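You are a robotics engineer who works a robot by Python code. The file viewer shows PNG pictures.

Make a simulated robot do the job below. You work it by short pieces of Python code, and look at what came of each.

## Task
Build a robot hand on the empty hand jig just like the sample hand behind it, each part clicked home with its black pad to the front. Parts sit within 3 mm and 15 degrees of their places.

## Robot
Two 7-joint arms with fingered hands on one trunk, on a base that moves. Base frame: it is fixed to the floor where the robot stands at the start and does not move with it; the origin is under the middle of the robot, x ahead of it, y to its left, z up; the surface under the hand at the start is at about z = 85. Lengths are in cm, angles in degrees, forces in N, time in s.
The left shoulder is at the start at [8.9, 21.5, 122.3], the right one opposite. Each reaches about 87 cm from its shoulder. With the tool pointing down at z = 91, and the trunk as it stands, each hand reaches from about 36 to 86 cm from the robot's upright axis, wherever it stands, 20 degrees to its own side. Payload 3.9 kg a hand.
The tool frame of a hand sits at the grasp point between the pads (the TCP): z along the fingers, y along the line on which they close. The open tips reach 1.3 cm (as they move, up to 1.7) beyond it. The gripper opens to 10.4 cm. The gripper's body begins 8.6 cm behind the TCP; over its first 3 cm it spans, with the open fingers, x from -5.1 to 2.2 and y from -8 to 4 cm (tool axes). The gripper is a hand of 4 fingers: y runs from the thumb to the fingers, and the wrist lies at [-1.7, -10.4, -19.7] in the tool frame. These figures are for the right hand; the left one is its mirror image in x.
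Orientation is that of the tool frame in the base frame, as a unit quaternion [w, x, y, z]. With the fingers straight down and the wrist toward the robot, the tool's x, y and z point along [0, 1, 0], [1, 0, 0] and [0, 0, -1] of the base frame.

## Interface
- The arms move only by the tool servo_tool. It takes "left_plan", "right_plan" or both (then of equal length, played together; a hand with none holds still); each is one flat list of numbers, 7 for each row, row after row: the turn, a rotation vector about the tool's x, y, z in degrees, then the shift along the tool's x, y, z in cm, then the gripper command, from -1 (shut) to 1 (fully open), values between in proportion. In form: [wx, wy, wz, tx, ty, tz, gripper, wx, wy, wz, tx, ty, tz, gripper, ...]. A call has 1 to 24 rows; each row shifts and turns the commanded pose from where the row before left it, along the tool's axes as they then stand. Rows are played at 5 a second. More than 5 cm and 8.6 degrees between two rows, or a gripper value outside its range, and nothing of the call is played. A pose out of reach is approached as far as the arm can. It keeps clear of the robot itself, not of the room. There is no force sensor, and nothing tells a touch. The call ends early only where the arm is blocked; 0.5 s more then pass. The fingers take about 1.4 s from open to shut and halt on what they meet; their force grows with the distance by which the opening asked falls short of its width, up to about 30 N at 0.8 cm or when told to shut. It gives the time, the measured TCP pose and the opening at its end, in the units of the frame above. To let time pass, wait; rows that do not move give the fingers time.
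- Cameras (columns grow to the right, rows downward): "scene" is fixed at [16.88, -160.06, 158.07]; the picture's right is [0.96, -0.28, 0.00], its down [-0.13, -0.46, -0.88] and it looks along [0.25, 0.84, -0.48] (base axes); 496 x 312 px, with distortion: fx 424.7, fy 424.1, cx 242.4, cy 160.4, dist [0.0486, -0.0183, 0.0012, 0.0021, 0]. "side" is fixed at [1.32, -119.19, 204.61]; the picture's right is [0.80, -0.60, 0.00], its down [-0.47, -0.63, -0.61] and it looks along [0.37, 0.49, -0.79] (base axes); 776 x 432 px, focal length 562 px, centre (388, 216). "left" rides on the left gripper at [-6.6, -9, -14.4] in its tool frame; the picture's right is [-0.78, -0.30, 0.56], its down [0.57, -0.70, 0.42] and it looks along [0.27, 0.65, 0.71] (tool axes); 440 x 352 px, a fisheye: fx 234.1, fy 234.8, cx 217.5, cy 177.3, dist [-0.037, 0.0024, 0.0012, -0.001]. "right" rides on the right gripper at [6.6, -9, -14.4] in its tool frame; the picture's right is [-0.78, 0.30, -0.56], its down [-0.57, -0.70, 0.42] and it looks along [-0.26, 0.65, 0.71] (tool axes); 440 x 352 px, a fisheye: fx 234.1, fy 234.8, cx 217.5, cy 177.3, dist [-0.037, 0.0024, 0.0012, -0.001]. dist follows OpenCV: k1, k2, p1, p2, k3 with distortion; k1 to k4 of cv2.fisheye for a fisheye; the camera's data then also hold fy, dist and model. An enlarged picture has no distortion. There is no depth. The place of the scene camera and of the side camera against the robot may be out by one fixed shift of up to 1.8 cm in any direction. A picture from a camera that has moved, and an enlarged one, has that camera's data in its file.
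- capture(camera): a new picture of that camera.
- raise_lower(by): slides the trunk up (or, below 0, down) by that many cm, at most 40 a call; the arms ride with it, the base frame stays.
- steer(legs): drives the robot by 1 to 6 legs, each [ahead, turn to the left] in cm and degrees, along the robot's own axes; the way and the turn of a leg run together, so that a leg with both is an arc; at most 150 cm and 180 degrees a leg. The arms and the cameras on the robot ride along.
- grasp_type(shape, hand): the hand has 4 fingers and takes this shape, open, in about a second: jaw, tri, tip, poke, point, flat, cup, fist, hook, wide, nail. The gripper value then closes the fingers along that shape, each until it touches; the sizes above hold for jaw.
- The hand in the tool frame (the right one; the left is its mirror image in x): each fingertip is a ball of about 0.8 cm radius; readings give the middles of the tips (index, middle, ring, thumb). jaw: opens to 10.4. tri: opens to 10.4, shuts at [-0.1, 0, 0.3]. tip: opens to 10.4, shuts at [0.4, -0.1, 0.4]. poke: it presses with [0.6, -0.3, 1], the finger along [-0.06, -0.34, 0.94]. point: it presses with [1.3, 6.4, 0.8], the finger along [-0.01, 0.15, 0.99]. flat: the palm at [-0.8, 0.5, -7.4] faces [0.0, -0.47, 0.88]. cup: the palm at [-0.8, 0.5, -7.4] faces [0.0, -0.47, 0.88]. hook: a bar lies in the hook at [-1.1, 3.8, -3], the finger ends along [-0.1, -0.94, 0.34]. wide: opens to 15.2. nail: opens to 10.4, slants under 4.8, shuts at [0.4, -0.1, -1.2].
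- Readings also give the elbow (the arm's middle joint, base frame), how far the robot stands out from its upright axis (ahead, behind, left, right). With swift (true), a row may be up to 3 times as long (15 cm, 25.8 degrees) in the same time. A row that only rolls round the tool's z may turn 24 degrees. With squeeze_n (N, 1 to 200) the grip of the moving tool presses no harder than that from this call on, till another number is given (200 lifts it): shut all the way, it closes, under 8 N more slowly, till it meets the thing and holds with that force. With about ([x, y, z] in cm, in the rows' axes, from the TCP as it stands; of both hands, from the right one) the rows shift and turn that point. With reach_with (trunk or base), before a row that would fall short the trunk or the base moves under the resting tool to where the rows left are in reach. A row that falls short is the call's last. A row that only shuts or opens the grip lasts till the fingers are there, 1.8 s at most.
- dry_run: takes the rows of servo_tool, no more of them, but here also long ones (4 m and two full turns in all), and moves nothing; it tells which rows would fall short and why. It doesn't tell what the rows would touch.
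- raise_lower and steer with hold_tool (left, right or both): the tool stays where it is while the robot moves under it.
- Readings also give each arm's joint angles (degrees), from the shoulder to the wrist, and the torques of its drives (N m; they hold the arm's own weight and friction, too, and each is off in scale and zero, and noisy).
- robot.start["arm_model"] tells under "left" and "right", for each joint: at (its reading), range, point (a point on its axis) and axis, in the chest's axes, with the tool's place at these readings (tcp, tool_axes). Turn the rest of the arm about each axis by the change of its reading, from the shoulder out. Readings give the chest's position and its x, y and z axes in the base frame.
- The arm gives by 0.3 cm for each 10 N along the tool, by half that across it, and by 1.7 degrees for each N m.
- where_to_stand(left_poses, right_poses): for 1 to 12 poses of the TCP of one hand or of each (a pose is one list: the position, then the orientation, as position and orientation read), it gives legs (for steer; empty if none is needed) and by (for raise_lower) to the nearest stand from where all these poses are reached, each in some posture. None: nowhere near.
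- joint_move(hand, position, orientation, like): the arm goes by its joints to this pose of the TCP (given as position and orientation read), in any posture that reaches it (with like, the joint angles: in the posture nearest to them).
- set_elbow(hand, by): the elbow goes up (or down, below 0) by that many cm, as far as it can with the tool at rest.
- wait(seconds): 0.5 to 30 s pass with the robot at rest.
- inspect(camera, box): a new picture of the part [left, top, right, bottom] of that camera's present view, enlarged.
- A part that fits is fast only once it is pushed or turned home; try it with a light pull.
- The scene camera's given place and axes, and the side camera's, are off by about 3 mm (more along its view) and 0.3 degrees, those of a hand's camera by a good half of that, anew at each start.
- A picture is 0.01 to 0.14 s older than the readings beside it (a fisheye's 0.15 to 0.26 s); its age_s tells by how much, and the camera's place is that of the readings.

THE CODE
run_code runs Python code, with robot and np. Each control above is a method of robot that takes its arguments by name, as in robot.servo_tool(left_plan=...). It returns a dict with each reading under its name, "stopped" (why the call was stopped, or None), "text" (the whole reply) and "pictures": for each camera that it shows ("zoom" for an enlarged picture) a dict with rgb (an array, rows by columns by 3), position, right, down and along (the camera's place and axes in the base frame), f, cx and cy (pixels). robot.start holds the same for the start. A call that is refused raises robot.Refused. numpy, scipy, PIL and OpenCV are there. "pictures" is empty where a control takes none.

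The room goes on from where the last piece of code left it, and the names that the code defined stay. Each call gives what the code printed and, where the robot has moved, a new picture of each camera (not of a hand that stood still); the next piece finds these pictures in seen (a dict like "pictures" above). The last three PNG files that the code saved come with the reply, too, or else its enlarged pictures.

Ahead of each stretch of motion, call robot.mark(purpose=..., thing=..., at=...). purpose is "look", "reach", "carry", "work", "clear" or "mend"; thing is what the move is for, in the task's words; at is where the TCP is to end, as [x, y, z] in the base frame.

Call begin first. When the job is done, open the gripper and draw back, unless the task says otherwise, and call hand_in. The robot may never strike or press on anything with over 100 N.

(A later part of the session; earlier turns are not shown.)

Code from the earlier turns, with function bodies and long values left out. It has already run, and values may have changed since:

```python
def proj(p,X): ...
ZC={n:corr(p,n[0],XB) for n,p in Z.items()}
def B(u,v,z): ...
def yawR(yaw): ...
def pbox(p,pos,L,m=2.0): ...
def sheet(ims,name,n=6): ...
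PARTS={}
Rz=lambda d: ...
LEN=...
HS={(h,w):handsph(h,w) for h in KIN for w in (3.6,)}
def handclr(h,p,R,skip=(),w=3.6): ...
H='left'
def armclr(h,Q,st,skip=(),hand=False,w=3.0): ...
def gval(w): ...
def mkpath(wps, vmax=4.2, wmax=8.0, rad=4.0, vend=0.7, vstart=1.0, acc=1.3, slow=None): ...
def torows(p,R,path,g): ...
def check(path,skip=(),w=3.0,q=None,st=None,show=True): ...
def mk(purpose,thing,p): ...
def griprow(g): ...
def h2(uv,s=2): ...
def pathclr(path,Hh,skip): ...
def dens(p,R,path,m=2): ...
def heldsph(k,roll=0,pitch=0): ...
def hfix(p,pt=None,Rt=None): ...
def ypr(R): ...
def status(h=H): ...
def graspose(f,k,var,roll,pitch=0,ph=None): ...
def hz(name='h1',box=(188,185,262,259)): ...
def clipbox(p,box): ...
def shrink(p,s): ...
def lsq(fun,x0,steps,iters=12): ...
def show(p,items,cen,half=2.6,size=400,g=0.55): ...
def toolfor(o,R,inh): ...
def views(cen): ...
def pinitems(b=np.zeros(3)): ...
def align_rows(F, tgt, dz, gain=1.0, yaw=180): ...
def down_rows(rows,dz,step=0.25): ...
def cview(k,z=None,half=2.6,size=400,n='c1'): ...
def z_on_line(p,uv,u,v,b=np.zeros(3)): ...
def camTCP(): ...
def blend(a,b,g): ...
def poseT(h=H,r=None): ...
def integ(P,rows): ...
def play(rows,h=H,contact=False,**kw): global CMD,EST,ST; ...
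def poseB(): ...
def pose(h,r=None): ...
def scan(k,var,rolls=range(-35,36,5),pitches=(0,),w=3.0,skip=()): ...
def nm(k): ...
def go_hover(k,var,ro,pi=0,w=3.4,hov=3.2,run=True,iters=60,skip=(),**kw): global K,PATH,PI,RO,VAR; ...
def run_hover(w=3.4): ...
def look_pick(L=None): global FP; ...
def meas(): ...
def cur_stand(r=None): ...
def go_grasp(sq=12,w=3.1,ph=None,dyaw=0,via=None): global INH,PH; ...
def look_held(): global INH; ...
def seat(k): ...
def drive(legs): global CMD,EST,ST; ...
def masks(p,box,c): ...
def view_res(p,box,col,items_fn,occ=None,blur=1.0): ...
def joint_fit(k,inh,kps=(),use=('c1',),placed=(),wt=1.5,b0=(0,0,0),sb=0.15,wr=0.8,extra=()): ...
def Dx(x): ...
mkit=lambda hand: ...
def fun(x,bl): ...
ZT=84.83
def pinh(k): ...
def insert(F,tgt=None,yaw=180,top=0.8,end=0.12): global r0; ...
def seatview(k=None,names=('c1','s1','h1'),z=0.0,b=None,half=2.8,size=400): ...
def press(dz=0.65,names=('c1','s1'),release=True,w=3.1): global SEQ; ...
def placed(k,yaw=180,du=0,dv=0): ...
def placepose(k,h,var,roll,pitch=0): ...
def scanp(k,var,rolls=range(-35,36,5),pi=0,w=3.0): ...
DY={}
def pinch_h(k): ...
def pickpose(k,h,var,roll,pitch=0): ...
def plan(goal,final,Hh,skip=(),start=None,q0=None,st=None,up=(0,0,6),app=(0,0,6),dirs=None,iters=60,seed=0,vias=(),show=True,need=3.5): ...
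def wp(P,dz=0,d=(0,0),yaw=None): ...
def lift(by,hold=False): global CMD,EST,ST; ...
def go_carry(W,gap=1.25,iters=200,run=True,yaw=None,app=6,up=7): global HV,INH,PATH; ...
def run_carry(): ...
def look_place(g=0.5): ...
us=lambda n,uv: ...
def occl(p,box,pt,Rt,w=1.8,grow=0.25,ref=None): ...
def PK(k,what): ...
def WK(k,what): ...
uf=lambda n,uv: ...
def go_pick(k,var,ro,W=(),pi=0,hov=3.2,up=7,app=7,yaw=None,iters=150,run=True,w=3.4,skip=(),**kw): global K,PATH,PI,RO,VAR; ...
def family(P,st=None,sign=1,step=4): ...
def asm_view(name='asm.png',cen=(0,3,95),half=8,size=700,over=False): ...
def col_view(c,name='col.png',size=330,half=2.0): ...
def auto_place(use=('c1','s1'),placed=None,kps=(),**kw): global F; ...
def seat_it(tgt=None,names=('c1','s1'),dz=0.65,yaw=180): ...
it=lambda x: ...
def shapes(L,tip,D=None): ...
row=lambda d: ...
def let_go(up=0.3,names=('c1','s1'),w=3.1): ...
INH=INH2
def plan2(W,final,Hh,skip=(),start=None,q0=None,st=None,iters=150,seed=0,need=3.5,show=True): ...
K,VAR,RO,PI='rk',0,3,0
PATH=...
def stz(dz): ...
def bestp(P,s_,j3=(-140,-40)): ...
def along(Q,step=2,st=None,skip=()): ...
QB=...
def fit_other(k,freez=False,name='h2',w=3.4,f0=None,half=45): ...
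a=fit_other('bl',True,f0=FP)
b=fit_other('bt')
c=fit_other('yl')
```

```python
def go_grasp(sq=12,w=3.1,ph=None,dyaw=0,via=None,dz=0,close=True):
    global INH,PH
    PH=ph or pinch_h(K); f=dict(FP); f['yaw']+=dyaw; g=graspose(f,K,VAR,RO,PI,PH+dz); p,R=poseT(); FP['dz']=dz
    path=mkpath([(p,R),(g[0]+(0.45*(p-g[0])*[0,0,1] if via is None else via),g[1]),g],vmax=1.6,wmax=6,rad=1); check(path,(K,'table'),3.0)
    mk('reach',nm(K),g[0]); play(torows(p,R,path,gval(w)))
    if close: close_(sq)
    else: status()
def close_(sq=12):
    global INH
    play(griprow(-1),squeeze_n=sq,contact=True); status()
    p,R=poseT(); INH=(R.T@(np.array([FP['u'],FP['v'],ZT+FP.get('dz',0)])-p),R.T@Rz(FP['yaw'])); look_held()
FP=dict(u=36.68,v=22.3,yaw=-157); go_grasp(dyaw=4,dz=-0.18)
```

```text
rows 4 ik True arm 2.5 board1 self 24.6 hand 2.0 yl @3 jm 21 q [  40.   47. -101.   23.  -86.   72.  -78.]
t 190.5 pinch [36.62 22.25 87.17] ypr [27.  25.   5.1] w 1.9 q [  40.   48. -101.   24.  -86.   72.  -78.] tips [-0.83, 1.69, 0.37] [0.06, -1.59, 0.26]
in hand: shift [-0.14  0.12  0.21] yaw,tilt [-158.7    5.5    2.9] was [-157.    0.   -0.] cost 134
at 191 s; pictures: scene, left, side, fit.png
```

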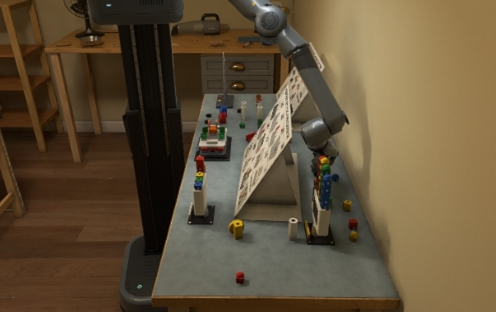

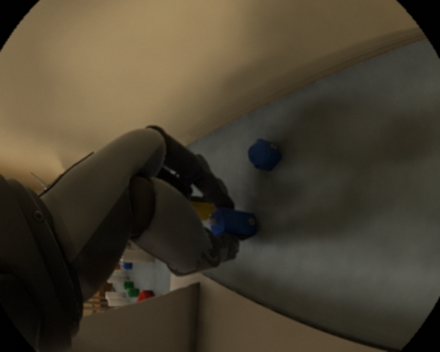

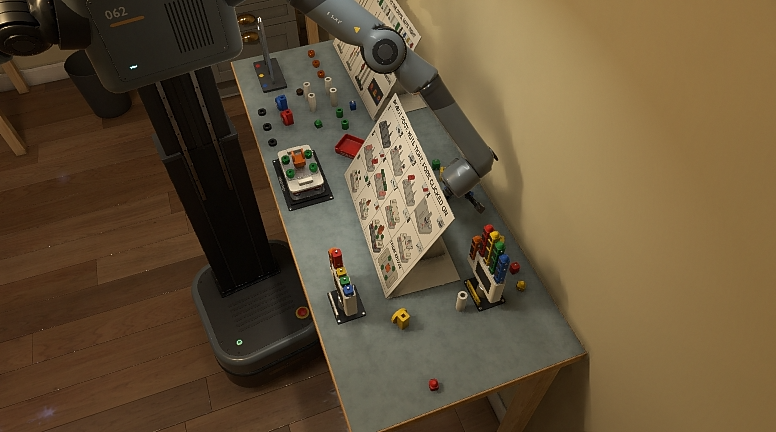

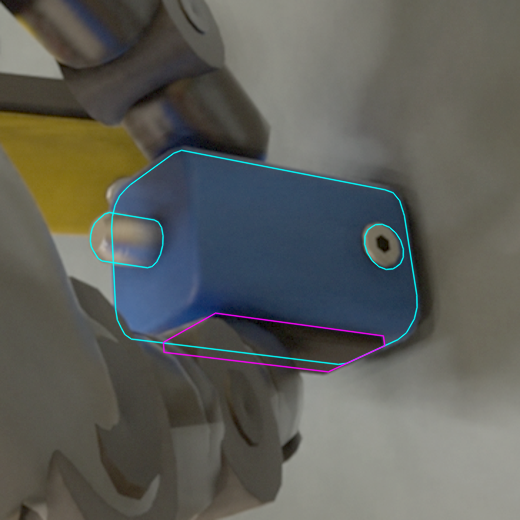

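```python
Q=go_carry([(38.5,22,109,32,27,7),(31,19,120.5,24,24,4),(13,7,119,10,22,0)],up=8,app=6,yaw=0,run=False,iters=250); print(np.round(Q[::3])); along(Q); print(ypr(HV[1]))
```

```text
cost 262.0 rows 20 ik False hand 0.4 pin_b (short 0.0) arm 3.5 board1 (end 6.8) self 16.4 jm 3 dq 53 qend [  61.    5.  -42.   20. -161.  112.  -69.]
[[37, 22, 91, 33, 25, 5], [37, 22, 108, 26, 27, 7], [27, 22, 121, 17, 25, 6], [12, 8, 119, 10, 23, 0], [0, -4, 105, 6, 23, -1]]
[[  41.   49. -101.   25.  -86.   73.  -77.]
 [  44.   57. -101.   36.  -85.   77.  -73.]
 [  52.   71. -102.   55.  -88.   80.  -70.]
 [  59.   82. -102.   69.  -92.   85.  -70.]
 [  65.   91. -101.   84.  -95.   92.  -67.]
 [  71.   98.  -98.   98.  -97.   99.  -63.]
 [  75.   95.  -96.  104.  -97.  105.  -57.]
 [  77.   83.  -94.  101.  -95.  109.  -50.]
 [  78.   70.  -93.   93.  -94.  112.  -46.]
 [  79.   56.  -95.   82.  -94.  112.  -45.]
 [  77.   42.  -95.   67.  -95.  110.  -47.]
 [  75.   26.  -96.   46.  -97.  109.  -53.]
 [  72.    7.  -98.   16. -101.  105.  -65.]
 [  58.    7.  -42.   26. -161.  112.  -68.]
 [  61.    5.  -42.   20. -161.  112.  -69.]]
3.9bo 3.5bo 3.5bo 3.7wa 3.9wa 5.1wa 6.8bo 6.8bo 6.8bo 6.8bo 6.8bo 6.8bo 6.8bo 6.8bo 6.8bo 6.8bo 6.8bo 6.8bo 6.8bo 6.8bo 6.8bo 6.8bo
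[ 5.61 25.06 -1.17]
at 191 s; pictures: none, as the robot has not moved
```

```python
def go_carry(W,gap=1.25,iters=200,run=True,yaw=None,app=6,up=7,tr=0,d=(0,0)):
    global INH,PATH,HV,TR
    TR=tr; INH=INH2; HV=toolfor(seat(K)+[0,0,gap+tr],Rz(180),INH); a=wp(poseT(),up,d); y=yaw if yaw is not None else W[-1][3] if len(W) else a[3]
    PATH,Q=plan2([a]+list(W)+[wp(HV,app,yaw=y),wp(HV,0,yaw=y)],HV,heldsph(K,RO,PI),(K,'table'),iters=iters)
    if run: run_carry()
    return Q
def run_carry():
    mk('carry',nm(K),HV[0]-[0,0,1.25+TR]); play(torows(*poseT(),PATH,-1))
    if TR: lift(-TR)
    status()
Q=go_carry([(38.5,22,109,32,27,7),(31,19,120.5,24,24,4),(13,7,119.5,10,22,0)],up=8,app=4,yaw=0,run=False,iters=250,tr=7); print(np.round(Q[::3])); along(Q); print(ypr(HV[1]))
```

```text
cost 25.1 rows 19 ik True hand 2.2 bt (short 0.0) arm 3.5 board1 (end 6.8) self 20.7 jm 5 dq 16 qend [ 77.  15. -98.  30. -96. 110. -61.]
[[37, 22, 89, 29, 26, 6], [36, 14, 109, 32, 30, 7], [31, 18, 121, 28, 25, 5], [13, 8, 117, 21, 18, 1], [0, -4, 109, 4, 24, -1]]
[[  41.   48. -101.   23.  -85.   73.  -79.]
 [  44.   54. -101.   32.  -86.   77.  -77.]
 [  52.   62. -101.   42.  -86.   84.  -75.]
 [  59.   68. -100.   48.  -86.   92.  -75.]
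 [  66.   76. -100.   60.  -88.   98.  -71.]
 [  72.   87.  -99.   78.  -90.  103.  -65.]
 [  76.   90.  -98.   89.  -91.  106.  -57.]
 [  77.   83.  -96.   91.  -90.  107.  -48.]
 [  78.   72.  -96.   89.  -90.  108.  -40.]
 [  78.   58.  -95.   81.  -90.  108.  -38.]
 [  79.   43.  -96.   66.  -92.  109.  -44.]
 [  78.   25.  -97.   45.  -95.  110.  -54.]
 [  77.   16.  -98.   31.  -97.  110.  -60.]
 [  77.   15.  -98.   30.  -96.  110.  -61.]]
4.1bo 3.8bo 3.5bo 3.8wa 3.7wa 4.0wa 5.1wa 6.8bo 6.8bo 6.8bo 6.8bo 6.8bo 6.8bo 6.8bo 6.8bo 6.8bo 6.8bo 6.8bo 6.8bo 6.8bo 6.8bo
[ 5.61 25.06 -1.17]
at 191 s; pictures: none, as the robot has not moved
```

```python
for tr in(7,10,14,18):
    P=toolfor(seat(K)+[0,0,-0.5],Rz(180),INH); print(tr,bestp(P,stz(-tr)))
print(robot.start['arm_model']['left'])
```

```text
7 ([74, 12, -92, 25, -104, 110, -62], np.float64(6.8), 'board1')
10 ([79, 17, -100, 33, -93, 110, -59], np.float64(6.8), 'board1')
14 ([85, 21, -106, 41, -85, 111, -57], np.float64(6.8), 'board1')
18 ([92, 24, -113, 46, -77, 111, -57], np.float64(6.8), 'board1')
{'at': [109.18, 37.54, -69.37, 82.45, -102.46, 89.12, -111.85], 'range': [[-66.0, 170.0], [-23.0, 147.0], [-147.0, 147.0], [2.0, 144.0], [-164.0, 164.0], [-115.0, 115.0], [-172.0, 172.0]], 'point': [[6.98, 15.37, 0.01], [8.92, 21.52, 2.61], [16.6, 23.61, 6.06], [35.1, 25.61, 14.57], [40.98, 16.58, 17.99], [43.52, -7.22, 19.46], [46.83, -7.22, 15.07]], 'axis': [[0.0, -0.9554, -0.2954], [-0.3286, -0.279, 0.9023], [-0.8855, -0.2413, -0.3971], [0.4233, -0.0664, -0.9036], [-0.3064, 0.9281, -0.2118], [0.7412, 0.3722, 0.5587], [-0.6019, 0.0, 0.7986]], 'slides': [False, False, False, False, False, False, False], 'tcp': [53.97, -8.9, -0.19], 'tool_axes': [[0.0, 1.0, 0.0], [1.0, 0.0, 0.0001], [0.0001, -0.0001, -1.0]]}
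at 191 s; pictures: none, as the robot has not moved
```

```python
Q=go_carry([(36.5,17,109,32,29,7),(31,18,121,26,25,5),(13,7,119,16,20,1)],up=6,app=3,yaw=0,run=False,iters=250,tr=9); print(np.round(Q[::4])); along(Q)
print(pathclr(dens(*poseT(),PATH),heldsph(K,RO,PI),('bl','table'))[0].round(1)[::2])
```

```text
cost 27.3 rows 19 ik True hand 2.1 bt (short 0.0) arm 3.5 board1 (end 6.8) self 21.5 jm 4 dq 16 qend [ 79.  18. -99.  34. -94. 111. -59.]
[[37, 22, 88, 29, 25, 6], [36, 11, 108, 32, 30, 8], [32, 18, 121, 27, 24, 4], [13, 6, 117, 24, 20, 2], [0, -4, 111, 4, 25, -1]]
[[  40.   48. -100.   24.  -85.   73.  -78.]
 [  47.   56. -100.   34.  -85.   79.  -77.]
 [  56.   62. -100.   40.  -86.   89.  -77.]
 [  65.   70. -100.   52.  -87.   97.  -74.]
 [  74.   86. -100.   78.  -91.  103.  -64.]
 [  77.   85.  -98.   88.  -91.  106.  -53.]
 [  78.   72.  -96.   85.  -88.  108.  -43.]
 [  79.   54.  -96.   74.  -88.  109.  -40.]
 [  80.   33.  -97.   55.  -92.  111.  -49.]
 [  80.   19.  -99.   37.  -94.  111.  -58.]
 [  79.   18.  -99.   34.  -94.  111.  -59.]]
4.2bo 3.8bo 3.5bo 3.8wa 3.8wa 3.9wa 4.9wa 6.6wa 6.8bo 6.8bo 6.8bo 6.8bo 6.8bo 6.8bo 6.8bo 6.8bo 6.8bo 6.8bo 6.8bo 6.8bo 6.8bo
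[2.1 2.7 4.3 4.7 5.1 5.5 6.4 6.  6.5 6.2 5.  4.7 6.6 7.8 7.8 7.8 7.8 7.8 7.8]
at 191 s; pictures: none, as the robot has not moved
```

```python
run_carry(); look_place()
```

```text
lift None 139.51 [0.03 0.01 0.1 ]
t 196.5 pinch [ -0.27  -3.95 101.63] ypr [ 5.4 25.1 -1.3] w 2.13 q [  82.   17. -107.   35.  -86.  108.  -59.] tips [-0.8, 1.41, 0.34] [0.03, -1.59, 0.09]
at 196 s; pictures: scene, right, left, side, h1.png, fit.png
```

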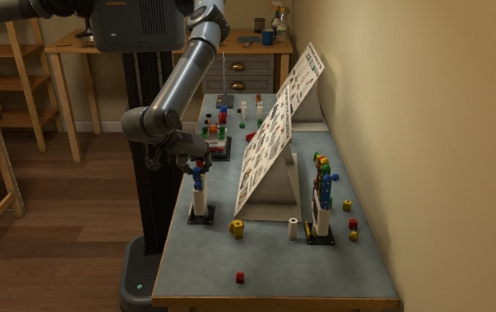

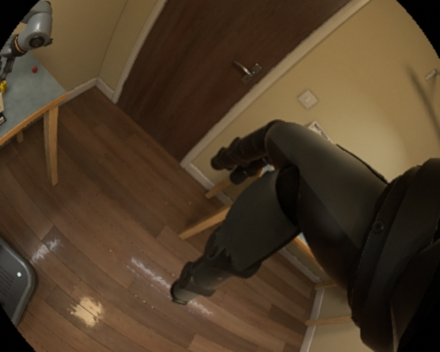

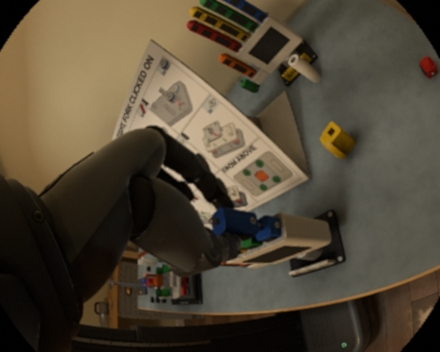

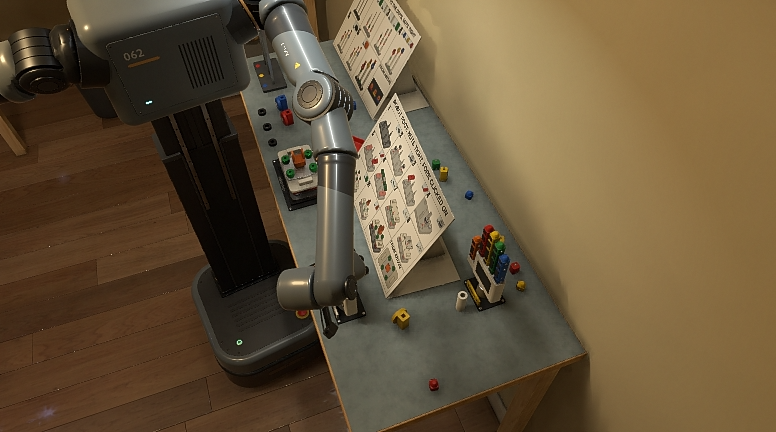

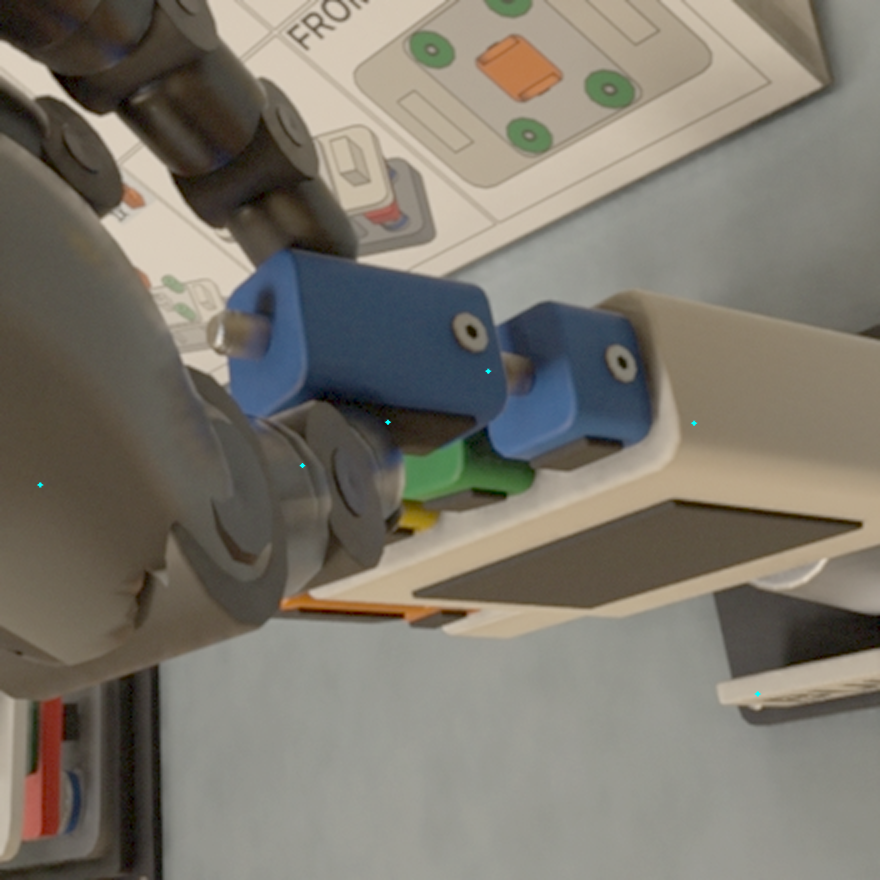

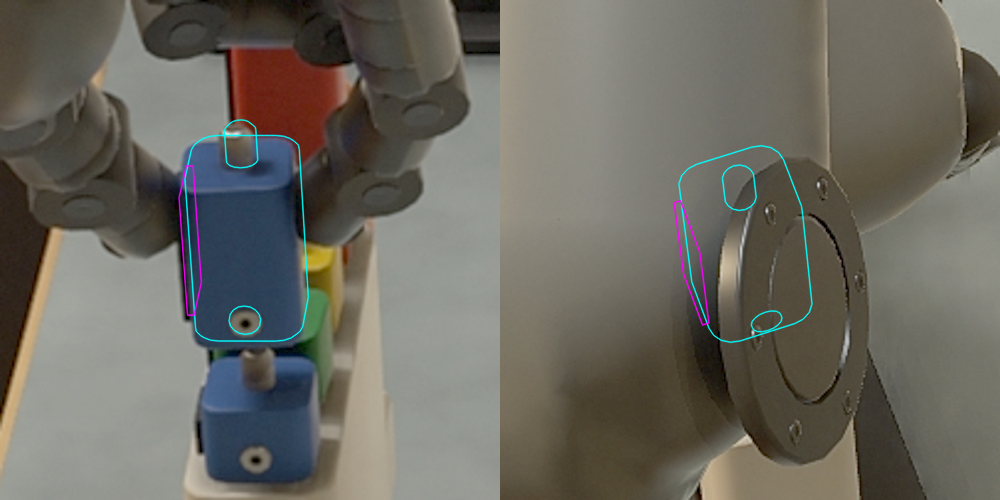

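```python
F=joint_fit(K,INH,kps=[('h1',WK('bk','rivR'),h2((621,362))),('h1',WK('bk','base'),h2((518,375))),('h1',PK(K,'top'),h2((218,333))),('h1',PK(K,'rivR'),h2((470,331))),
 ('c1',PK(K,'top'),us('c1',(236,131))),('c1',PK(K,'rivR'),us('c1',(245,323))),('c1',WK('bk','rivR'),us('c1',(256,459)))],use=('c1',),placed=['g'],sb=0.25)
```

```text
part-seat [-0.12 -0.2   1.33] yaw,tilt u,v [-173.8   -0.2   -0.4] bias [ 0.03  0.14 -0.07] inhand shift [-0.04 -0.1  -0.05] cost 959 kp res [[-0.7, 1.2], [1.8, 1.5], [-1.9, -1.3], [0.9, 0.8], [-0.9, -0.2], [0.2, 1.2], [0.1, -0.1]]
at 196 s; pictures: fit.png
```

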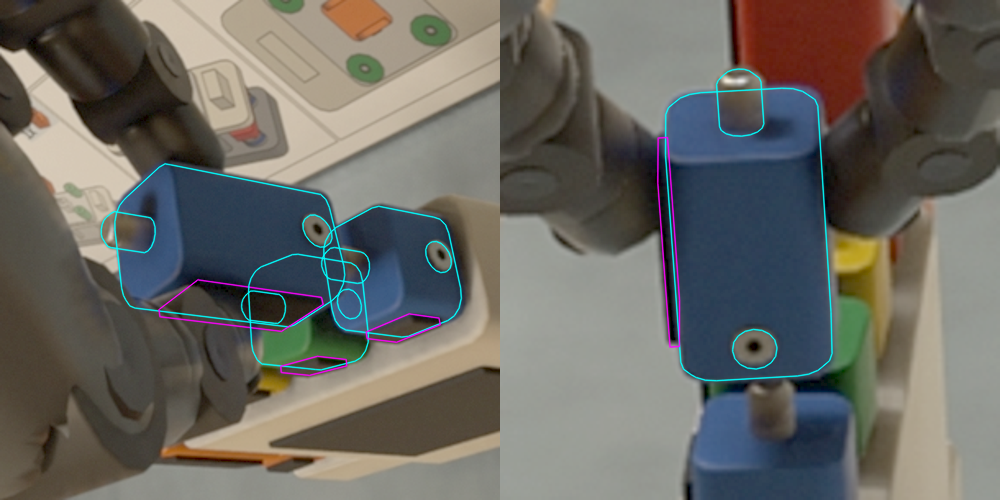

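```python
seat_it(names=('c1','h1'))
```

```text
hand at seat (np.float64(1.903439440574535), 'col_g')
t 198.2 pinch [ -0.16  -3.7  100.42] ypr [-0.8 24.7 -1.1] w 2.13 q [  82.   18. -108.   39.  -88.  105.  -60.] tips [-0.8, 1.41, 0.34] [0.03, -1.59, 0.09]
force [-0.44  1.76  0.64]
press force [-0.75  0.57 -9.28] [-0.82, 1.61, 0.23] [0.03, -1.59, 0.09]
t 200.6 pinch [ -0.17  -3.68 100.04] ypr [-0.6 24.7 -1. ] w 2.8 q [  81.   17. -108.   38.  -88.  105.  -60.] tips [-0.88, 2.26, 0.41] [0.14, -2.31, 0.29]
at 201 s; pictures: scene, left, side, fit.png
```

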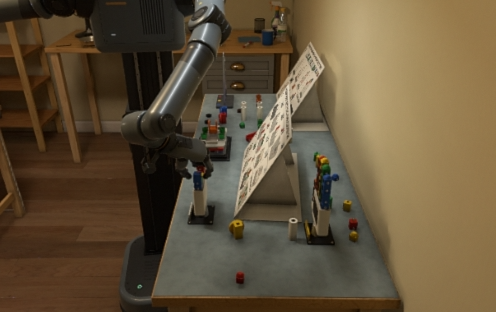

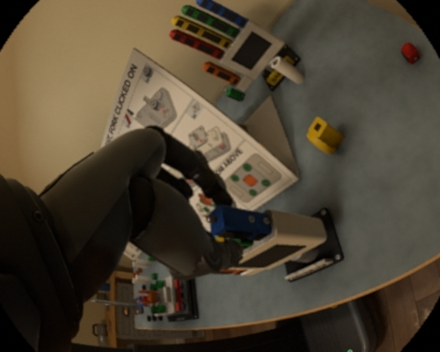

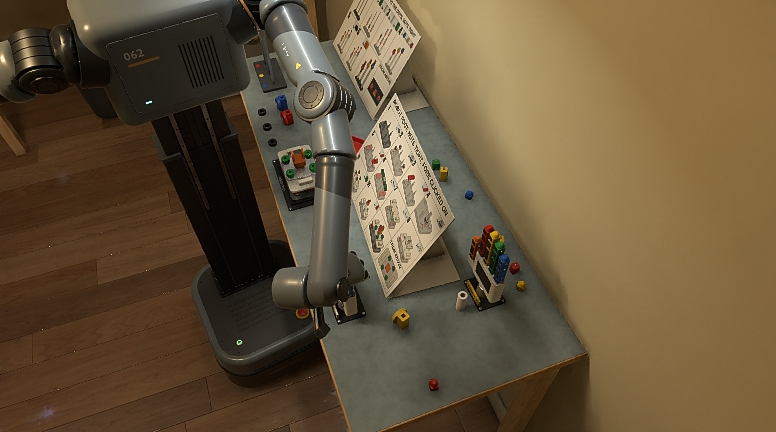

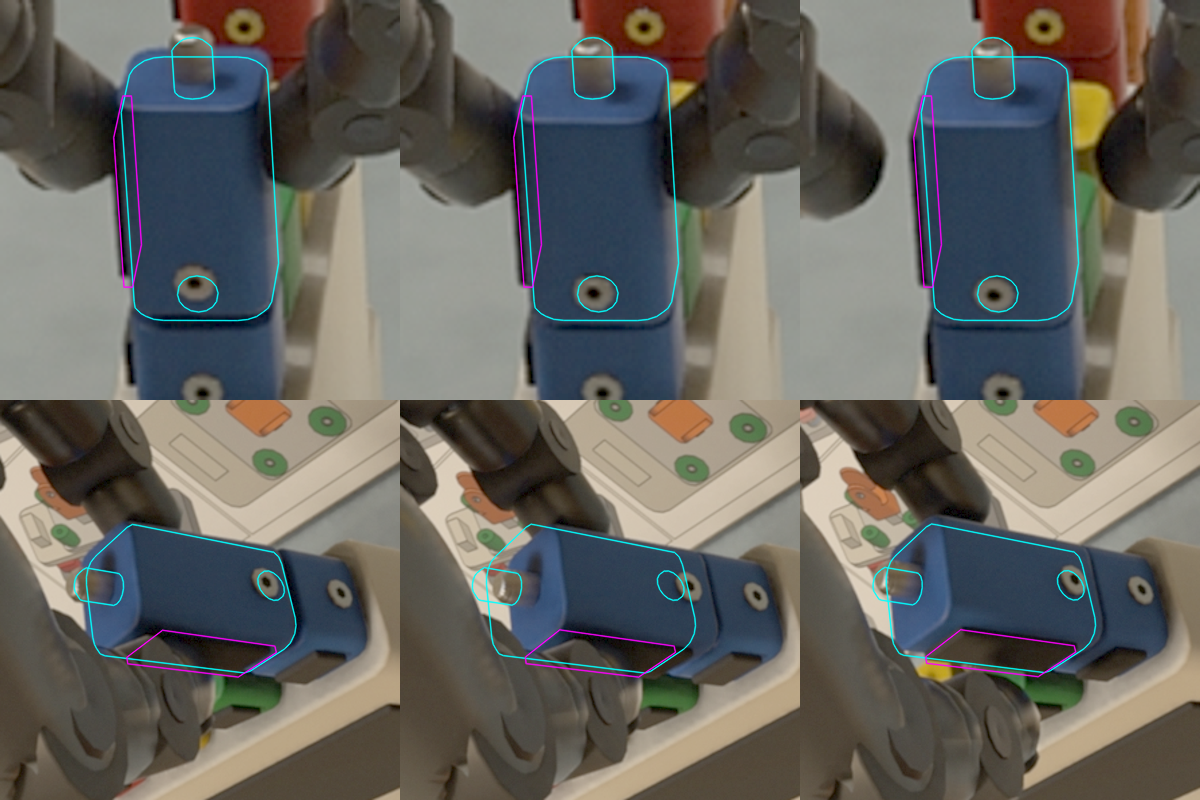

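```python
placed('bl',179); PARTS['yl'].update(u=37.98,v=28.35,yaw=-26); PARTS['bt'].update(u=41.95,v=19.95,yaw=40); DY['yl']=4
st=(cur_stand()[0]*[1,1,0]+[0,0,148.3],cur_stand()[1])
scan('yl',0,range(-35,1,5),[-5,0,5,10]); scan('yl',2,range(-40,-14,5),[-10,0]); scanp('yl',0,range(-35,1,5))
for ro in(-15,-20,-25):
  for pi in (0,6):
    print(ro,pi,bestp(pickpose('yl',H,0,ro,pi),st),'place',bestp(placepose('yl',H,0,ro,0),st))
family(pickpose('yl',H,0,-20,3),st)
```

```text
yl v0 yaw -26 p-5: -35:0.3gm -30:0.7gm -25:1.1gm -20:0.2board1 -15:-0.6board1 -10:-1.3board1 -5:-1.9board1 0:-2.4board1
yl v0 yaw -26 p0: -35:0.4gm -30:0.8gm -25:1.2gm -20:1.0board1 -15:0.3board1 -10:-0.3board1 -5:-0.9board1 0:-1.5board1
yl v0 yaw -26 p5: -35:0.4gm -30:0.8gm -25:1.2gm -20:1.6gm -15:1.4board1 -10:0.7board1 -5:0.1board1 0:-0.4board1
yl v0 yaw -26 p10: -35:0.5gm -30:0.9gm -25:1.3gm -20:1.7gm -15:2.1gm -10:2.0board1 -5:1.4board1 0:0.9board1
yl v2 yaw 154 p-10: -40:-1.8wall -35:-2.5wall -30:-3.2wall -25:-3.9wall -20:-4.6wall -15:-5.3wall
yl v2 yaw 154 p0: -40:0.5wall -35:-0.0wall -30:-0.6wall -25:-1.1wall -20:-1.7wall -15:-2.4wall
yl place v0: -35:-0.5pin_b -30:-0.0pin_b -25:0.4pin_b -20:0.8pin_b -15:1.1col_r -10:1.1col_r -5:1.1col_r 0:1.1col_r
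-15 0 None place ([60, 50, -100, 63, -37, 52, 92], np.float64(6.0), 'board1')
-15 6 ([-9, 78, -48, 79, -160, 22, -50], np.float64(1.3), 'board1') place ([60, 50, -100, 63, -37, 52, 92], np.float64(6.0), 'board1')
-20 0 None place ([60, 46, -99, 57, -36, 59, 94], np.float64(5.7), 'board1')
-20 6 None place ([60, 46, -99, 57, -36, 59, 94], np.float64(5.7), 'board1')
-25 0 ([12, 80, -85, 86, 155, 33, 13], np.float64(-1.5), 'board1') place ([61, 41, -101, 49, -34, 65, 95], np.float64(5.6), 'board1')
-25 6 ([28, 80, -106, 84, 154, 29, 26], np.float64(-0.8), 'board1') place ([61, 41, -101, 49, -34, 65, 95], np.float64(5.6), 'board1')
   [ -28.   65.  -17.   77. -160.   19.  -71.] 1.2 board1 28.7
   [ -31.   57.   -7.   75. -151.   19.  -90.] 1.1 board1 26.6
   [ -33.   48.    3.   74. -144.   20. -109.] 1.1 board1 23.8
   [ -33.   38.   13.   73. -139.   23. -127.] 1.1 board1 20.3
   [ -31.   28.   22.   73. -138.   26. -142.] 1.2 board1 16.9
   [ -25.   14.   39.   74. -140.   32. -163.] 1.3 board1 12.3
   [  -7.   -5.   72.   76. -149.   43.  168.] 1.1 board1 8.0
   [   8.   -9.   93.   78. -155.   47.  153.] -0.8 board1 6.5
   [  19.   -9.  109.   79. -160.   50.  141.] -2.3 board1 5.9
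at 201 s; pictures: none, as the robot has not moved
```

```python
for ro,pi in((-18,9),(-12,12)):
    print(ro,pi,handclr(H,*pickpose('yl',H,0,ro,pi),skip=('yl','table'),w=3.0))
    family(pickpose('yl',H,0,ro,pi),st,sign=-1); print(' +'); family(pickpose('yl',H,0,ro,pi),st,sign=1)
print('place -'); family(placepose('yl',H,0,-15,0),st,sign=-1)
print('place +'); family(placepose('yl',H,0,-15,0),st,sign=1)
```

```text
-18 9 (np.float64(1.8441384258763045), 'gm')
   [  45.   74. -143.   72.  -51.  -25. -113.] 2.1 board1 30.8
   [  36.   78. -128.   72.  -51.  -22. -121.] 2.1 board1 31.4
   [  25.   81. -112.   73.  -49.  -19. -131.] 2.2 board1 31.9
   [   9.   82.  -90.   74.  -43.  -16. -146.] 2.2 board1 32.4
   [  -3.   80.  -73.   74.  -35.  -15. -162.] 2.3 board1 32.2
   [-19.  74. -51.  77. -18. -16. 168.] 2.6 board1 30.8
   [-24.  69. -40.  78.  -8. -17. 151.] 2.1 board1 29.7
   [-29.  63. -30.  80.   1. -20. 132.] 0.5 board1 27.9
   [-31.  56. -20.  81.   9. -23. 115.] -1.0 board1 25.7
   [-32.  48. -11.  82.  14. -27. 100.] -2.2 board1 23.3
   [-32.  38.  -1.  83.  17. -31.  83.] -2.9 board1 19.8
   [-29.  26.  11.  84.  19. -37.  65.] -4.0 board1 15.5
   [-24.  15.  23.  84.  17. -42.  49.] -3.9 board1 12.3
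   [-15.   4.  40.  83.  14. -47.  32.] -4.0 board1 9.5
   [ -5.  -3.  54.  83.  10. -51.  19.] -4.4 board1 8.0
   [  8.  -7.  72.  82.   4. -53.   5.] -4.0 board1 6.7
   [ 20.  -7.  89.  81.  -1. -54.  -8.] -3.1 board1 7.3
   [ 31.  -3. 105.  80.  -6. -55. -20.] -2.7 board1 8.8
   [ 53.  19. 143.  75. -24. -50. -52.] 2.2 board1 18.9
 +
   [   0.   81.  -62.   77. -160.   16.  -41.] 2.4 board1 32.4
   [  -9.   79.  -48.   75. -151.   15.  -57.] 2.3 board1 31.9
   [ -18.   74.  -35.   73. -141.   16.  -75.] 2.2 board1 31.0
   [ -26.   66.  -20.   72. -133.   18.  -95.] 2.1 board1 29.2
   [ -30.   54.   -3.   71. -131.   23. -115.] 2.1 board1 25.9
   [ -30.   36.   18.   71. -135.   32. -137.] 2.2 board1 19.7
   [ -22.   15.   42.   74. -145.   42. -161.] 2.3 board1 13.1
-12 12 (np.float64(2.345391437080877), 'gm')
   [  48.   75. -143.   73.  -46.  -17. -121.] 2.2 board1 30.9
   [  38.   80. -128.   74.  -39.  -15. -138.] 2.3 board1 31.5
   [  28.   82. -114.   76.  -30.  -15. -152.] 2.4 board1 32.0
   [  18.   83. -101.   77.  -22.  -16. -166.] 2.5 board1 32.3
   [  0.  81. -76.  80.  -6. -18. 168.] 2.2 board1 32.4
   [-10.  78. -61.  82.   2. -20. 152.] 0.8 board1 31.8
   [-19.  73. -47.  83.  10. -23. 136.] -0.4 board1 30.7
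   [-24.  67. -35.  83.  15. -27. 122.] -1.5 board1 29.2
   [-29.  57. -20.  84.  19. -32. 103.] -3.1 board1 26.2
   [-30.  47.  -9.  84.  20. -37.  89.] -4.2 board1 22.9
   [-29.  35.   3.  84.  18. -42.  73.] -4.4 board1 18.7
   [-25.  23.  15.  83.  15. -47.  59.] -4.2 board1 14.9
   [-15.   8.  34.  82.   8. -52.  39.] -4.2 board1 10.6
   [  0.  -3.  57.  81.  -0. -54.  18.] -4.4 board1 7.7
   [ 12.  -6.  74.  80.  -6. -55.   6.] -3.9 board1 6.8
   [ 24.  -6.  91.  79. -12. -54.  -6.] -3.0 board1 7.6
   [ 35.  -2. 107.  78. -18. -52. -18.] -2.2 board1 9.7
   [ 47.   7. 126.  76. -26. -49. -33.] 0.1 board1 14.2
   [ 55.  18. 141.  74. -33. -44. -47.] 2.4 board1 18.9
 +
   [  38.   80. -110.   77. -160.   16.  -23.] 2.6 board1 31.6
   [  23.   82.  -90.   75. -146.   15.  -45.] 2.4 board1 32.1
   [   7.   82.  -69.   74. -136.   16.  -64.] 2.3 board1 32.5
   [  -6.   79.  -51.   73. -131.   19.  -79.] 2.2 board1 32.0
   [ -18.   73.  -32.   72. -129.   23.  -92.] 2.1 board1 30.8
   [ -24.   65.  -16.   71. -130.   27. -104.] 2.1 board1 28.9
   [ -29.   47.    6.   72. -137.   36. -123.] 2.2 board1 23.9
   [ -17.   11.   48.   76. -157.   50. -162.] 0.5 board1 12.5
place -
   [  81.   44. -118.   74.  160.  -43.  -82.] 6.8 board1 25.1
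   [  74.   48. -107.   77.  145.  -45.  -74.] 6.8 board1 26.7
   [ 65.  51. -92.  80. 129. -49. -65.] 6.8 board1 27.1
   [ 54.  51. -78.  81. 116. -55. -60.] 6.8 board1 26.5
   [ 44.  48. -63.  82. 104. -62. -56.] 6.8 board1 25.1
   [ 35.  43. -48.  82.  91. -71. -55.] 6.8 board1 22.5
   [ 26.  31. -30.  81.  75. -84. -57.] 6.8 board1 17.8
   [ 22.  19. -16.  79.  61. -94. -61.] 6.8 board1 13.3
   [  22.    6.   -2.   77.   45. -102.  -68.] 6.8 board1 9.2
   [  24.   -4.   10.   75.   30. -106.  -75.] 6.8 board1 6.8
   [  29.  -13.   24.   72.   14. -109.  -84.] 6.8 board1 6.5
   [  82.  -19.  126.   59.  -64.  -88. -119.] 6.8 board1 15.4
   [  88.  -12.  143.   58.  -78.  -81. -121.] 6.8 board1 17.1
place +
   [  83.   41. -143.   72.   14.   43.   66.] 6.8 board1 24.9
   [  77.   46. -131.   69.   -2.   44.   75.] 6.8 board1 26.3
   [  71.   48. -120.   67.  -16.   47.   82.] 6.4 board1 26.7
   [  60.   50. -100.   63.  -37.   52.   92.] 6.0 board1 26.7
   [ 52.  49. -84.  61. -51.  58.  97.] 5.8 board1 25.7
   [ 44.  46. -68.  59. -65.  64. 100.] 5.7 board1 24.3
   [ 36.  40. -49.  58. -82.  72. 103.] 5.7 board1 21.9
   [  27.   28.  -22.   58. -107.   84.  102.] 5.7 board1 17.2
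   [  23.   12.    5.   60. -135.   97.   95.] 5.8 board1 11.8
   [  24.    2.   21.   63. -153.  103.   88.] 6.1 board1 9.0
   [ 87. -18. 142.  81. 109.  85.  39.] 6.8 board1 15.7
at 201 s; pictures: none, as the robot has not moved
```

```python
p,R=poseT(); UP=148.3-cur_stand()[0][2]; s0=(p+[0,0,UP],R); print(UP,pathclr(dens(p,R,[s0],6),HS[(H,3.0)],('table',))[0].round(1))
Q=go_pick('yl',0,-12,[(14,10,118,0,12,2),(31,24,120,-5,-3,8),(39.5,28,110,-14,-8,14)],pi=12,up=3,app=8,yaw=-22,run=False,iters=300,start=s0,st=st); print(np.round(Q[::3])); along(Q,st=st)
print(pathclr(dens(*s0,PATH),HS[(H,3.6)],('yl','table'))[0].round(1)[::2])
```

```text
9.170000000000016 [0.4 1.3 2.6 3.9 5.3 6.8]
cost 40.9 rows 19 ik True hand 2.3 gm (short 0.0) arm 2.0 board1 (end 2.5) self 21.1 jm 10 dq 19 qend [  32.   81. -103.   77. -154.   15.  -32.]
[[0, -4, 111, -2, 25, 0], [12, 7, 118, 21, 12, 3], [29, 22, 118, 0, -2, 8], [38, 24, 111, -7, 1, 14], [38, 27, 91, -27, -12, 14]]
[[  82.   19. -108.   41.  -88.  105.  -60.]
 [  85.   28. -107.   54.  -87.  105.  -53.]
 [  87.   46. -106.   74.  -85.  102.  -40.]
 [  88.   62. -107.   90.  -86.   99.  -33.]
 [  90.   78. -109.  104.  -92.   94.  -34.]
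 [  90.   95. -112.  115. -102.   88.  -42.]
 [  89.  112. -115.  121. -112.   79.  -54.]
 [  86.  121. -118.  117. -114.   67.  -68.]
 [  83.  116. -123.  105. -110.   53.  -78.]
 [  77.  108. -130.   96. -108.   36.  -81.]
 [  67.   95. -133.   89. -115.   18.  -68.]
 [  46.   86. -117.   81. -141.   11.  -44.]
 [  37.   87. -107.   82. -150.   15.  -37.]
 [  33.   83. -104.   79. -153.   16.  -33.]]
6.8bo 6.8bo 6.8bo 6.8bo 6.8bo 6.8bo 6.8bo 6.8bo 6.8bo 6.8bo 6.8bo 6.8bo 6.8bo 5.2wa 4.5wa 4.5wa 3.7bo 2.8bo 2.3bo 2.0bo 2.5bo
[7.6 7.8 7.8 7.8 7.8 7.8 7.5 5.6 5.1 5.6 4.8 5.  5.4 3.9 3.6 3.4 3.2 3.2 2.7]
at 201 s; pictures: none, as the robot has not moved
```

```python
for ro,pi in((-8,13),(-5,14),(-8,11)):
    P=pickpose('yl',H,0,ro,pi); print(ro,pi,handclr(H,*P,skip=('yl','table'),w=3.0),bestp(P,st))
Q=go_pick('yl',0,-7,[(13,8,118,15,12,3),(30,22,119,0,0,8),(39,25,110,-8,0,14)],pi=13,up=3,app=8,yaw=-22,run=False,iters=300,start=s0,st=st); print(np.round(Q[::3])); along(Q,st=st)
print(pathclr(dens(*s0,PATH),HS[(H,3.6)],('yl','table'))[0].round(1)[::2])
```

```text
-8 13 (np.float64(2.651753006586312), 'gm') ([24, 82, -91, 74, -133, 17, -60], np.float64(2.1), 'board1')
-5 14 (np.float64(2.6609019205994144), 'board1') ([31, 81, -101, 72, -127, 17, -64], np.float64(2.1), 'board1')
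-8 11 (np.float64(2.036461775769763), 'board1') ([31, 81, -100, 76, -147, 19, -43], np.float64(1.7), 'board1')
cost 43.3 rows 18 ik True hand 2.3 board1 (short 0.2) arm 1.9 board1 (end 2.2) self 21.4 jm 11 dq 18 qend [  45.   77. -121.   75. -145.   15.  -35.]
[[0, -4, 109, -1, 24, -1], [13, 8, 118, 15, 12, 3], [30, 22, 119, 0, 0, 8], [39, 25, 110, -8, 0, 14], [38, 28, 96, -22, -7, 13]]
[[  82.   19. -108.   41.  -89.  104.  -59.]
 [  83.   30. -108.   56.  -88.  102.  -51.]
 [  86.   48. -107.   77.  -87.   99.  -40.]
 [  89.   64. -108.   93.  -88.   97.  -35.]
 [  91.   81. -111.  106.  -95.   93.  -38.]
 [  92.   98. -114.  116. -104.   87.  -46.]
 [  91.  115. -116.  120. -112.   79.  -59.]
 [  87.  122. -119.  115. -114.   66.  -72.]
 [  83.  117. -127.  104. -111.   50.  -80.]
 [  77.  107. -134.   96. -111.   32.  -78.]
 [  66.   94. -134.   90. -128.   18.  -56.]
 [  53.   85. -125.   83. -141.   16.  -40.]
 [  49.   81. -123.   79. -143.   16.  -37.]]
6.8bo 6.8bo 6.8bo 6.8bo 6.8bo 6.8bo 6.8bo 6.8bo 6.8bo 6.8bo 6.8bo 6.8bo 6.4wa 4.8wa 4.7wa 5.2bo 2.8bo 2.1bo 1.9bo 2.2bo
[6.7 7.1 7.8 7.8 7.8 7.8 6.9 5.5 5.7 5.9 5.4 5.6 4.6 3.5 3.4 3.4 3.3 2.6]
at 201 s; pictures: none, as the robot has not moved
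```

```python
Q=go_pick('yl',0,-9,[(13,8,118,15,12,3),(30,22,119,0,0,8),(39.5,25,110,-8,-2,16)],pi=15,up=3,app=8,yaw=-22,run=False,iters=300,start=s0,st=st); print(np.round(Q[::3])); along(Q,st=st)
print(pathclr(dens(*s0,PATH),HS[(H,3.6)],('yl','table'))[0].round(1)[::2])
```

```text
cost 22.8 rows 18 ik True hand 2.6 gm (short 0.0) arm 2.8 board1 (end 3.0) self 21.3 jm 11 dq 17 qend [  45.   77. -121.   73. -140.   10.  -38.]
[[0, -4, 108, -3, 24, -1], [13, 8, 118, 16, 13, 3], [29, 22, 119, 1, 0, 9], [37, 25, 110, -2, -1, 15], [38, 28, 96, -20, -9, 14]]
[[  81.   18. -108.   40.  -89.  104.  -60.]
 [  83.   28. -108.   54.  -88.  102.  -53.]
 [  86.   46. -107.   75.  -87.  100.  -42.]
 [  88.   62. -108.   90.  -87.   98.  -36.]
 [  90.   79. -110.  104.  -93.   93.  -38.]
 [  91.   96. -113.  115. -102.   88.  -45.]
 [  90.  114. -115.  121. -110.   80.  -57.]
 [  87.  122. -119.  117. -113.   67.  -68.]
 [  83.  118. -126.  107. -110.   51.  -75.]
 [  77.  108. -134.   98. -111.   32.  -74.]
 [  65.   94. -134.   90. -126.   16.  -55.]
 [  53.   85. -127.   82. -138.   12.  -43.]
 [  49.   81. -124.   77. -139.   11.  -40.]]
6.8bo 6.8bo 6.8bo 6.8bo 6.8bo 6.8bo 6.8bo 6.8bo 6.8bo 6.8bo 6.8bo 6.8bo 6.8bo 5.7wa 5.2wa 5.1bo 3.3bo 2.9bo 2.8bo 3.0bo
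[6.6 6.7 7.8 7.8 7.8 7.8 7.1 5.5 5.3 5.9 4.9 4.5 5.8 4.7 4.3 3.9 3.4 3.2]
at 201 s; pictures: none, as the robot has not moved
```

```python
def rise():
    up=148.3-cur_stand()[0][2]; mk('clear','robot hand',poseT()[0]+[0,0,up]); lift(up)
rise(); run_hover(3.4)
```

```text
lift None 148.37 [-0.12  0.02 -0.08]
t 206.3 pinch [38.1  28.26 91.25] ypr [-22.3  -9.2  15.1] w 3.35 q [  47.   85. -120.   78. -130.   11.  -52.] tips [-0.94, 2.42, 0.5] [-0.03, -2.62, 0.24]
seen at [ 37.98  28.57 -28.1 ] map [ 37.98  28.35 -26.  ] cost 126
at 206 s; pictures: scene, right, left, side, fit.png
```

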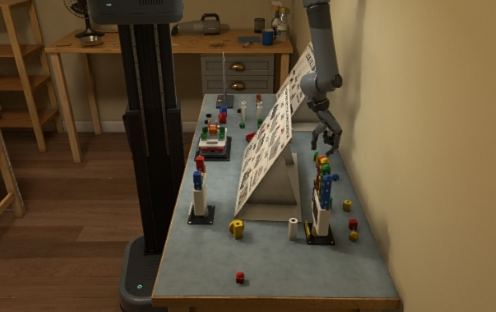

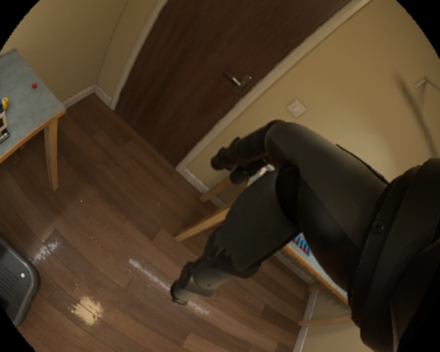

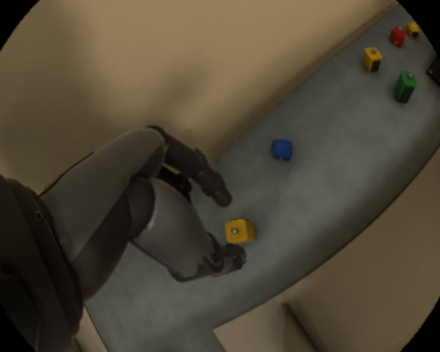

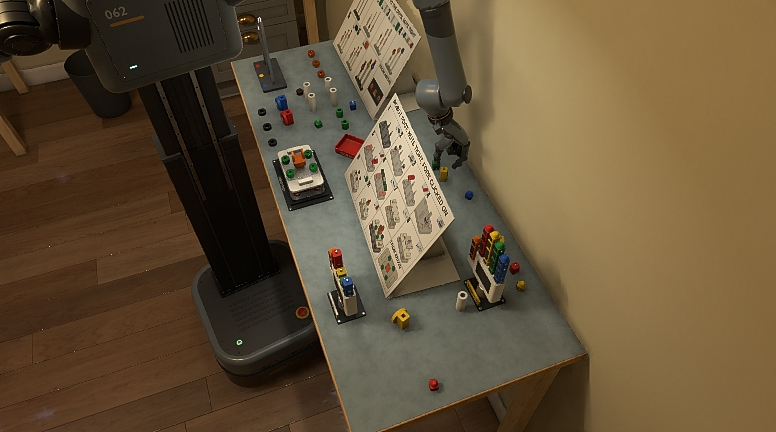

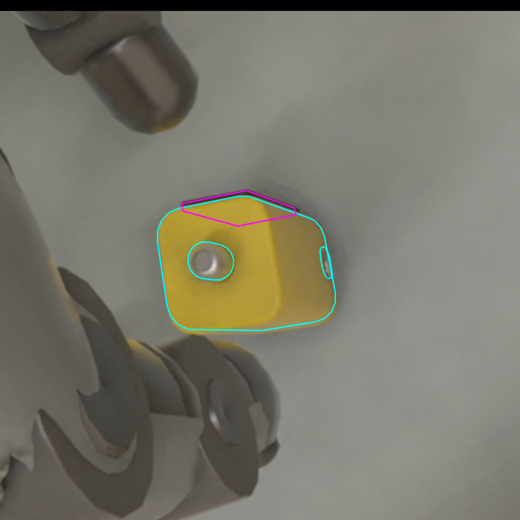

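```python
PI=12; go_grasp(dyaw=4,dz=-0.1,w=3.3)
```

```text
rows 3 ik True arm 2.1 board1 self 31.8 hand 2.4 gm @2 jm 16 q [  34.   82. -104.   76. -148.   16.  -41.]
t 208.8 pinch [38.09 28.51 88.02] ypr [-24.  -9.  12.] w 1.86 q [  34.   82. -104.   76. -148.   16.  -41.] tips [-0.8, 1.59, 0.42] [0.16, -1.42, 0.18]
in hand: shift [-0.17  0.14  0.3 ] yaw,tilt [-30.9   9.1  -4.7] was [-28.1   0.   -0. ] cost 104
at 209 s; pictures: scene, left, side, fit.png
```

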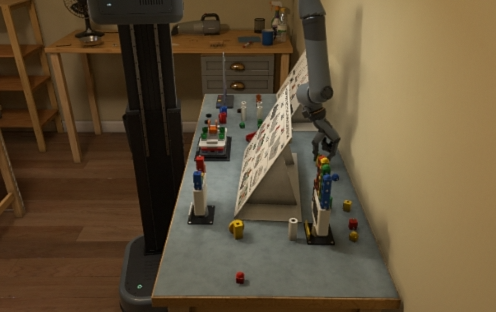

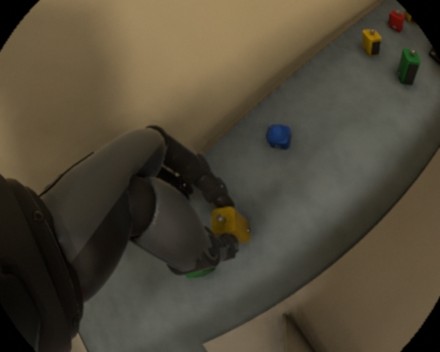

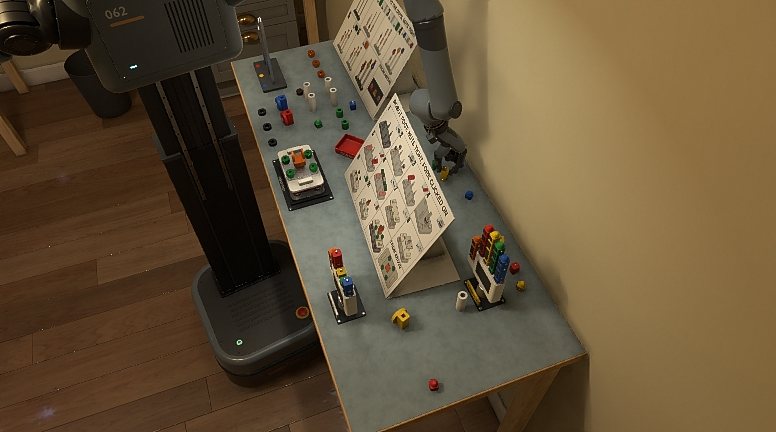

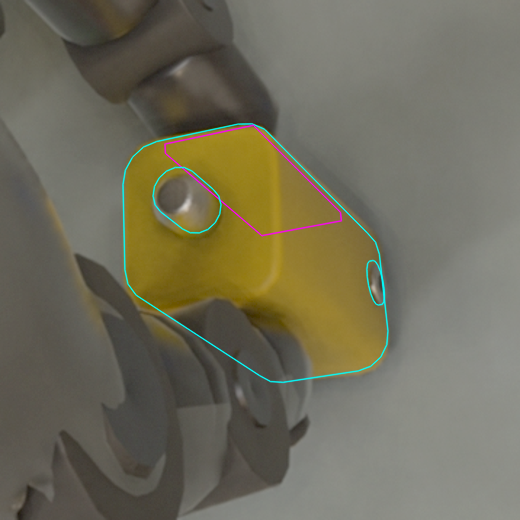

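```python
PI=2
Q=go_carry([(37.5,25,111,-2,-1,15),(29,22,122,20,-2,9),(15,16,122,75,-5,3),(3,6,116,145,-8,2)],up=8,app=6,yaw=180,run=False,iters=300); print(np.round(Q[::4])); along(Q); print(ypr(HV[1]))
print(pathclr(dens(*poseT(),PATH),heldsph(K,RO,PI),('yl','table'))[0].round(1)[::2])
```

```text
cost 23.6 rows 31 ik True hand 0.3 pin_y (short 0.0) arm 2.4 board1 (end 6.8) self 25.8 jm 16 dq 15 qend [  62.   57. -102.   76.  -38.   40.   97.]
[[38, 28, 90, -27, -9, 13], [37, 26, 111, -3, -2, 15], [29, 22, 122, 28, -3, 9], [15, 16, 123, 89, -5, 3], [1, 6, 117, 145, -7, 1], [0, 1, 108, 185, -10, 2]]
[[  35.   83. -106.   77. -148.   15.  -42.]
 [  51.   92. -119.   86. -130.   16.  -56.]
 [  66.  109. -122.   99. -111.   32.  -75.]
 [  73.  121. -114.  109. -107.   55.  -72.]
 [  78.  122. -106.  117. -105.   75.  -54.]
 [  82.  116. -102.  119.  -98.   90.  -33.]
 [  83.  107. -101.  116.  -90.   96.  -12.]
 [  83.   99. -101.  112.  -80.   98.    8.]
 [  83.   92. -100.  108.  -70.   96.   27.]
 [  82.   84. -100.  103.  -62.   91.   43.]
 [  80.   78. -100.   97.  -54.   84.   57.]
 [  78.   72. -100.   93.  -49.   74.   70.]
 [  75.   68. -100.   89.  -45.   64.   82.]
 [  71.   66. -101.   86.  -42.   54.   91.]
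 [  67.   63. -102.   82.  -40.   44.   99.]
 [  62.   58. -102.   76.  -38.   40.   97.]
 [  62.   57. -102.   76.  -38.   40.   97.]]
2.4bo 2.5bo 3.5bo 5.0wa 5.2wa 5.9wa 6.8bo 6.8bo 6.8bo 6.8bo 6.8bo 6.8bo 6.8bo 6.8bo 6.8bo 6.8bo 6.8bo 6.8bo 6.8bo 6.8bo 6.8bo 6.8bo 6.8bo 6.8bo 6.8bo 6.8bo 6.8bo 6.8bo 6.8bo 6.8bo 6.8bo 6.8bo 6.8bo
[-173.23   -9.51    1.75]
[2.4 2.7 3.3 3.9 4.2 4.8 6.2 6.1 5.7 6.4 6.7 6.8 7.1 7.8 7.8 7.8 7.8 7.8 7.8 7.8 7.8 7.8 7.8 7.8 7.8 7.8 5.9 4.2 2.3 0.5 0.5]
at 209 s; pictures: none, as the robot has not moved
```

```python
run_carry(); look_place()
```

```text
t 216.0 pinch [  0.21   1.25 102.15] ypr [-173.4   -9.5    1.9] w 1.74 q [  61.   57. -101.   76.  -39.   40.   98.] tips [-0.8, 1.59, 0.42] [0.06, -1.6, 0.33]
at 216 s; pictures: scene, left, side, h1.png, fit.png
```

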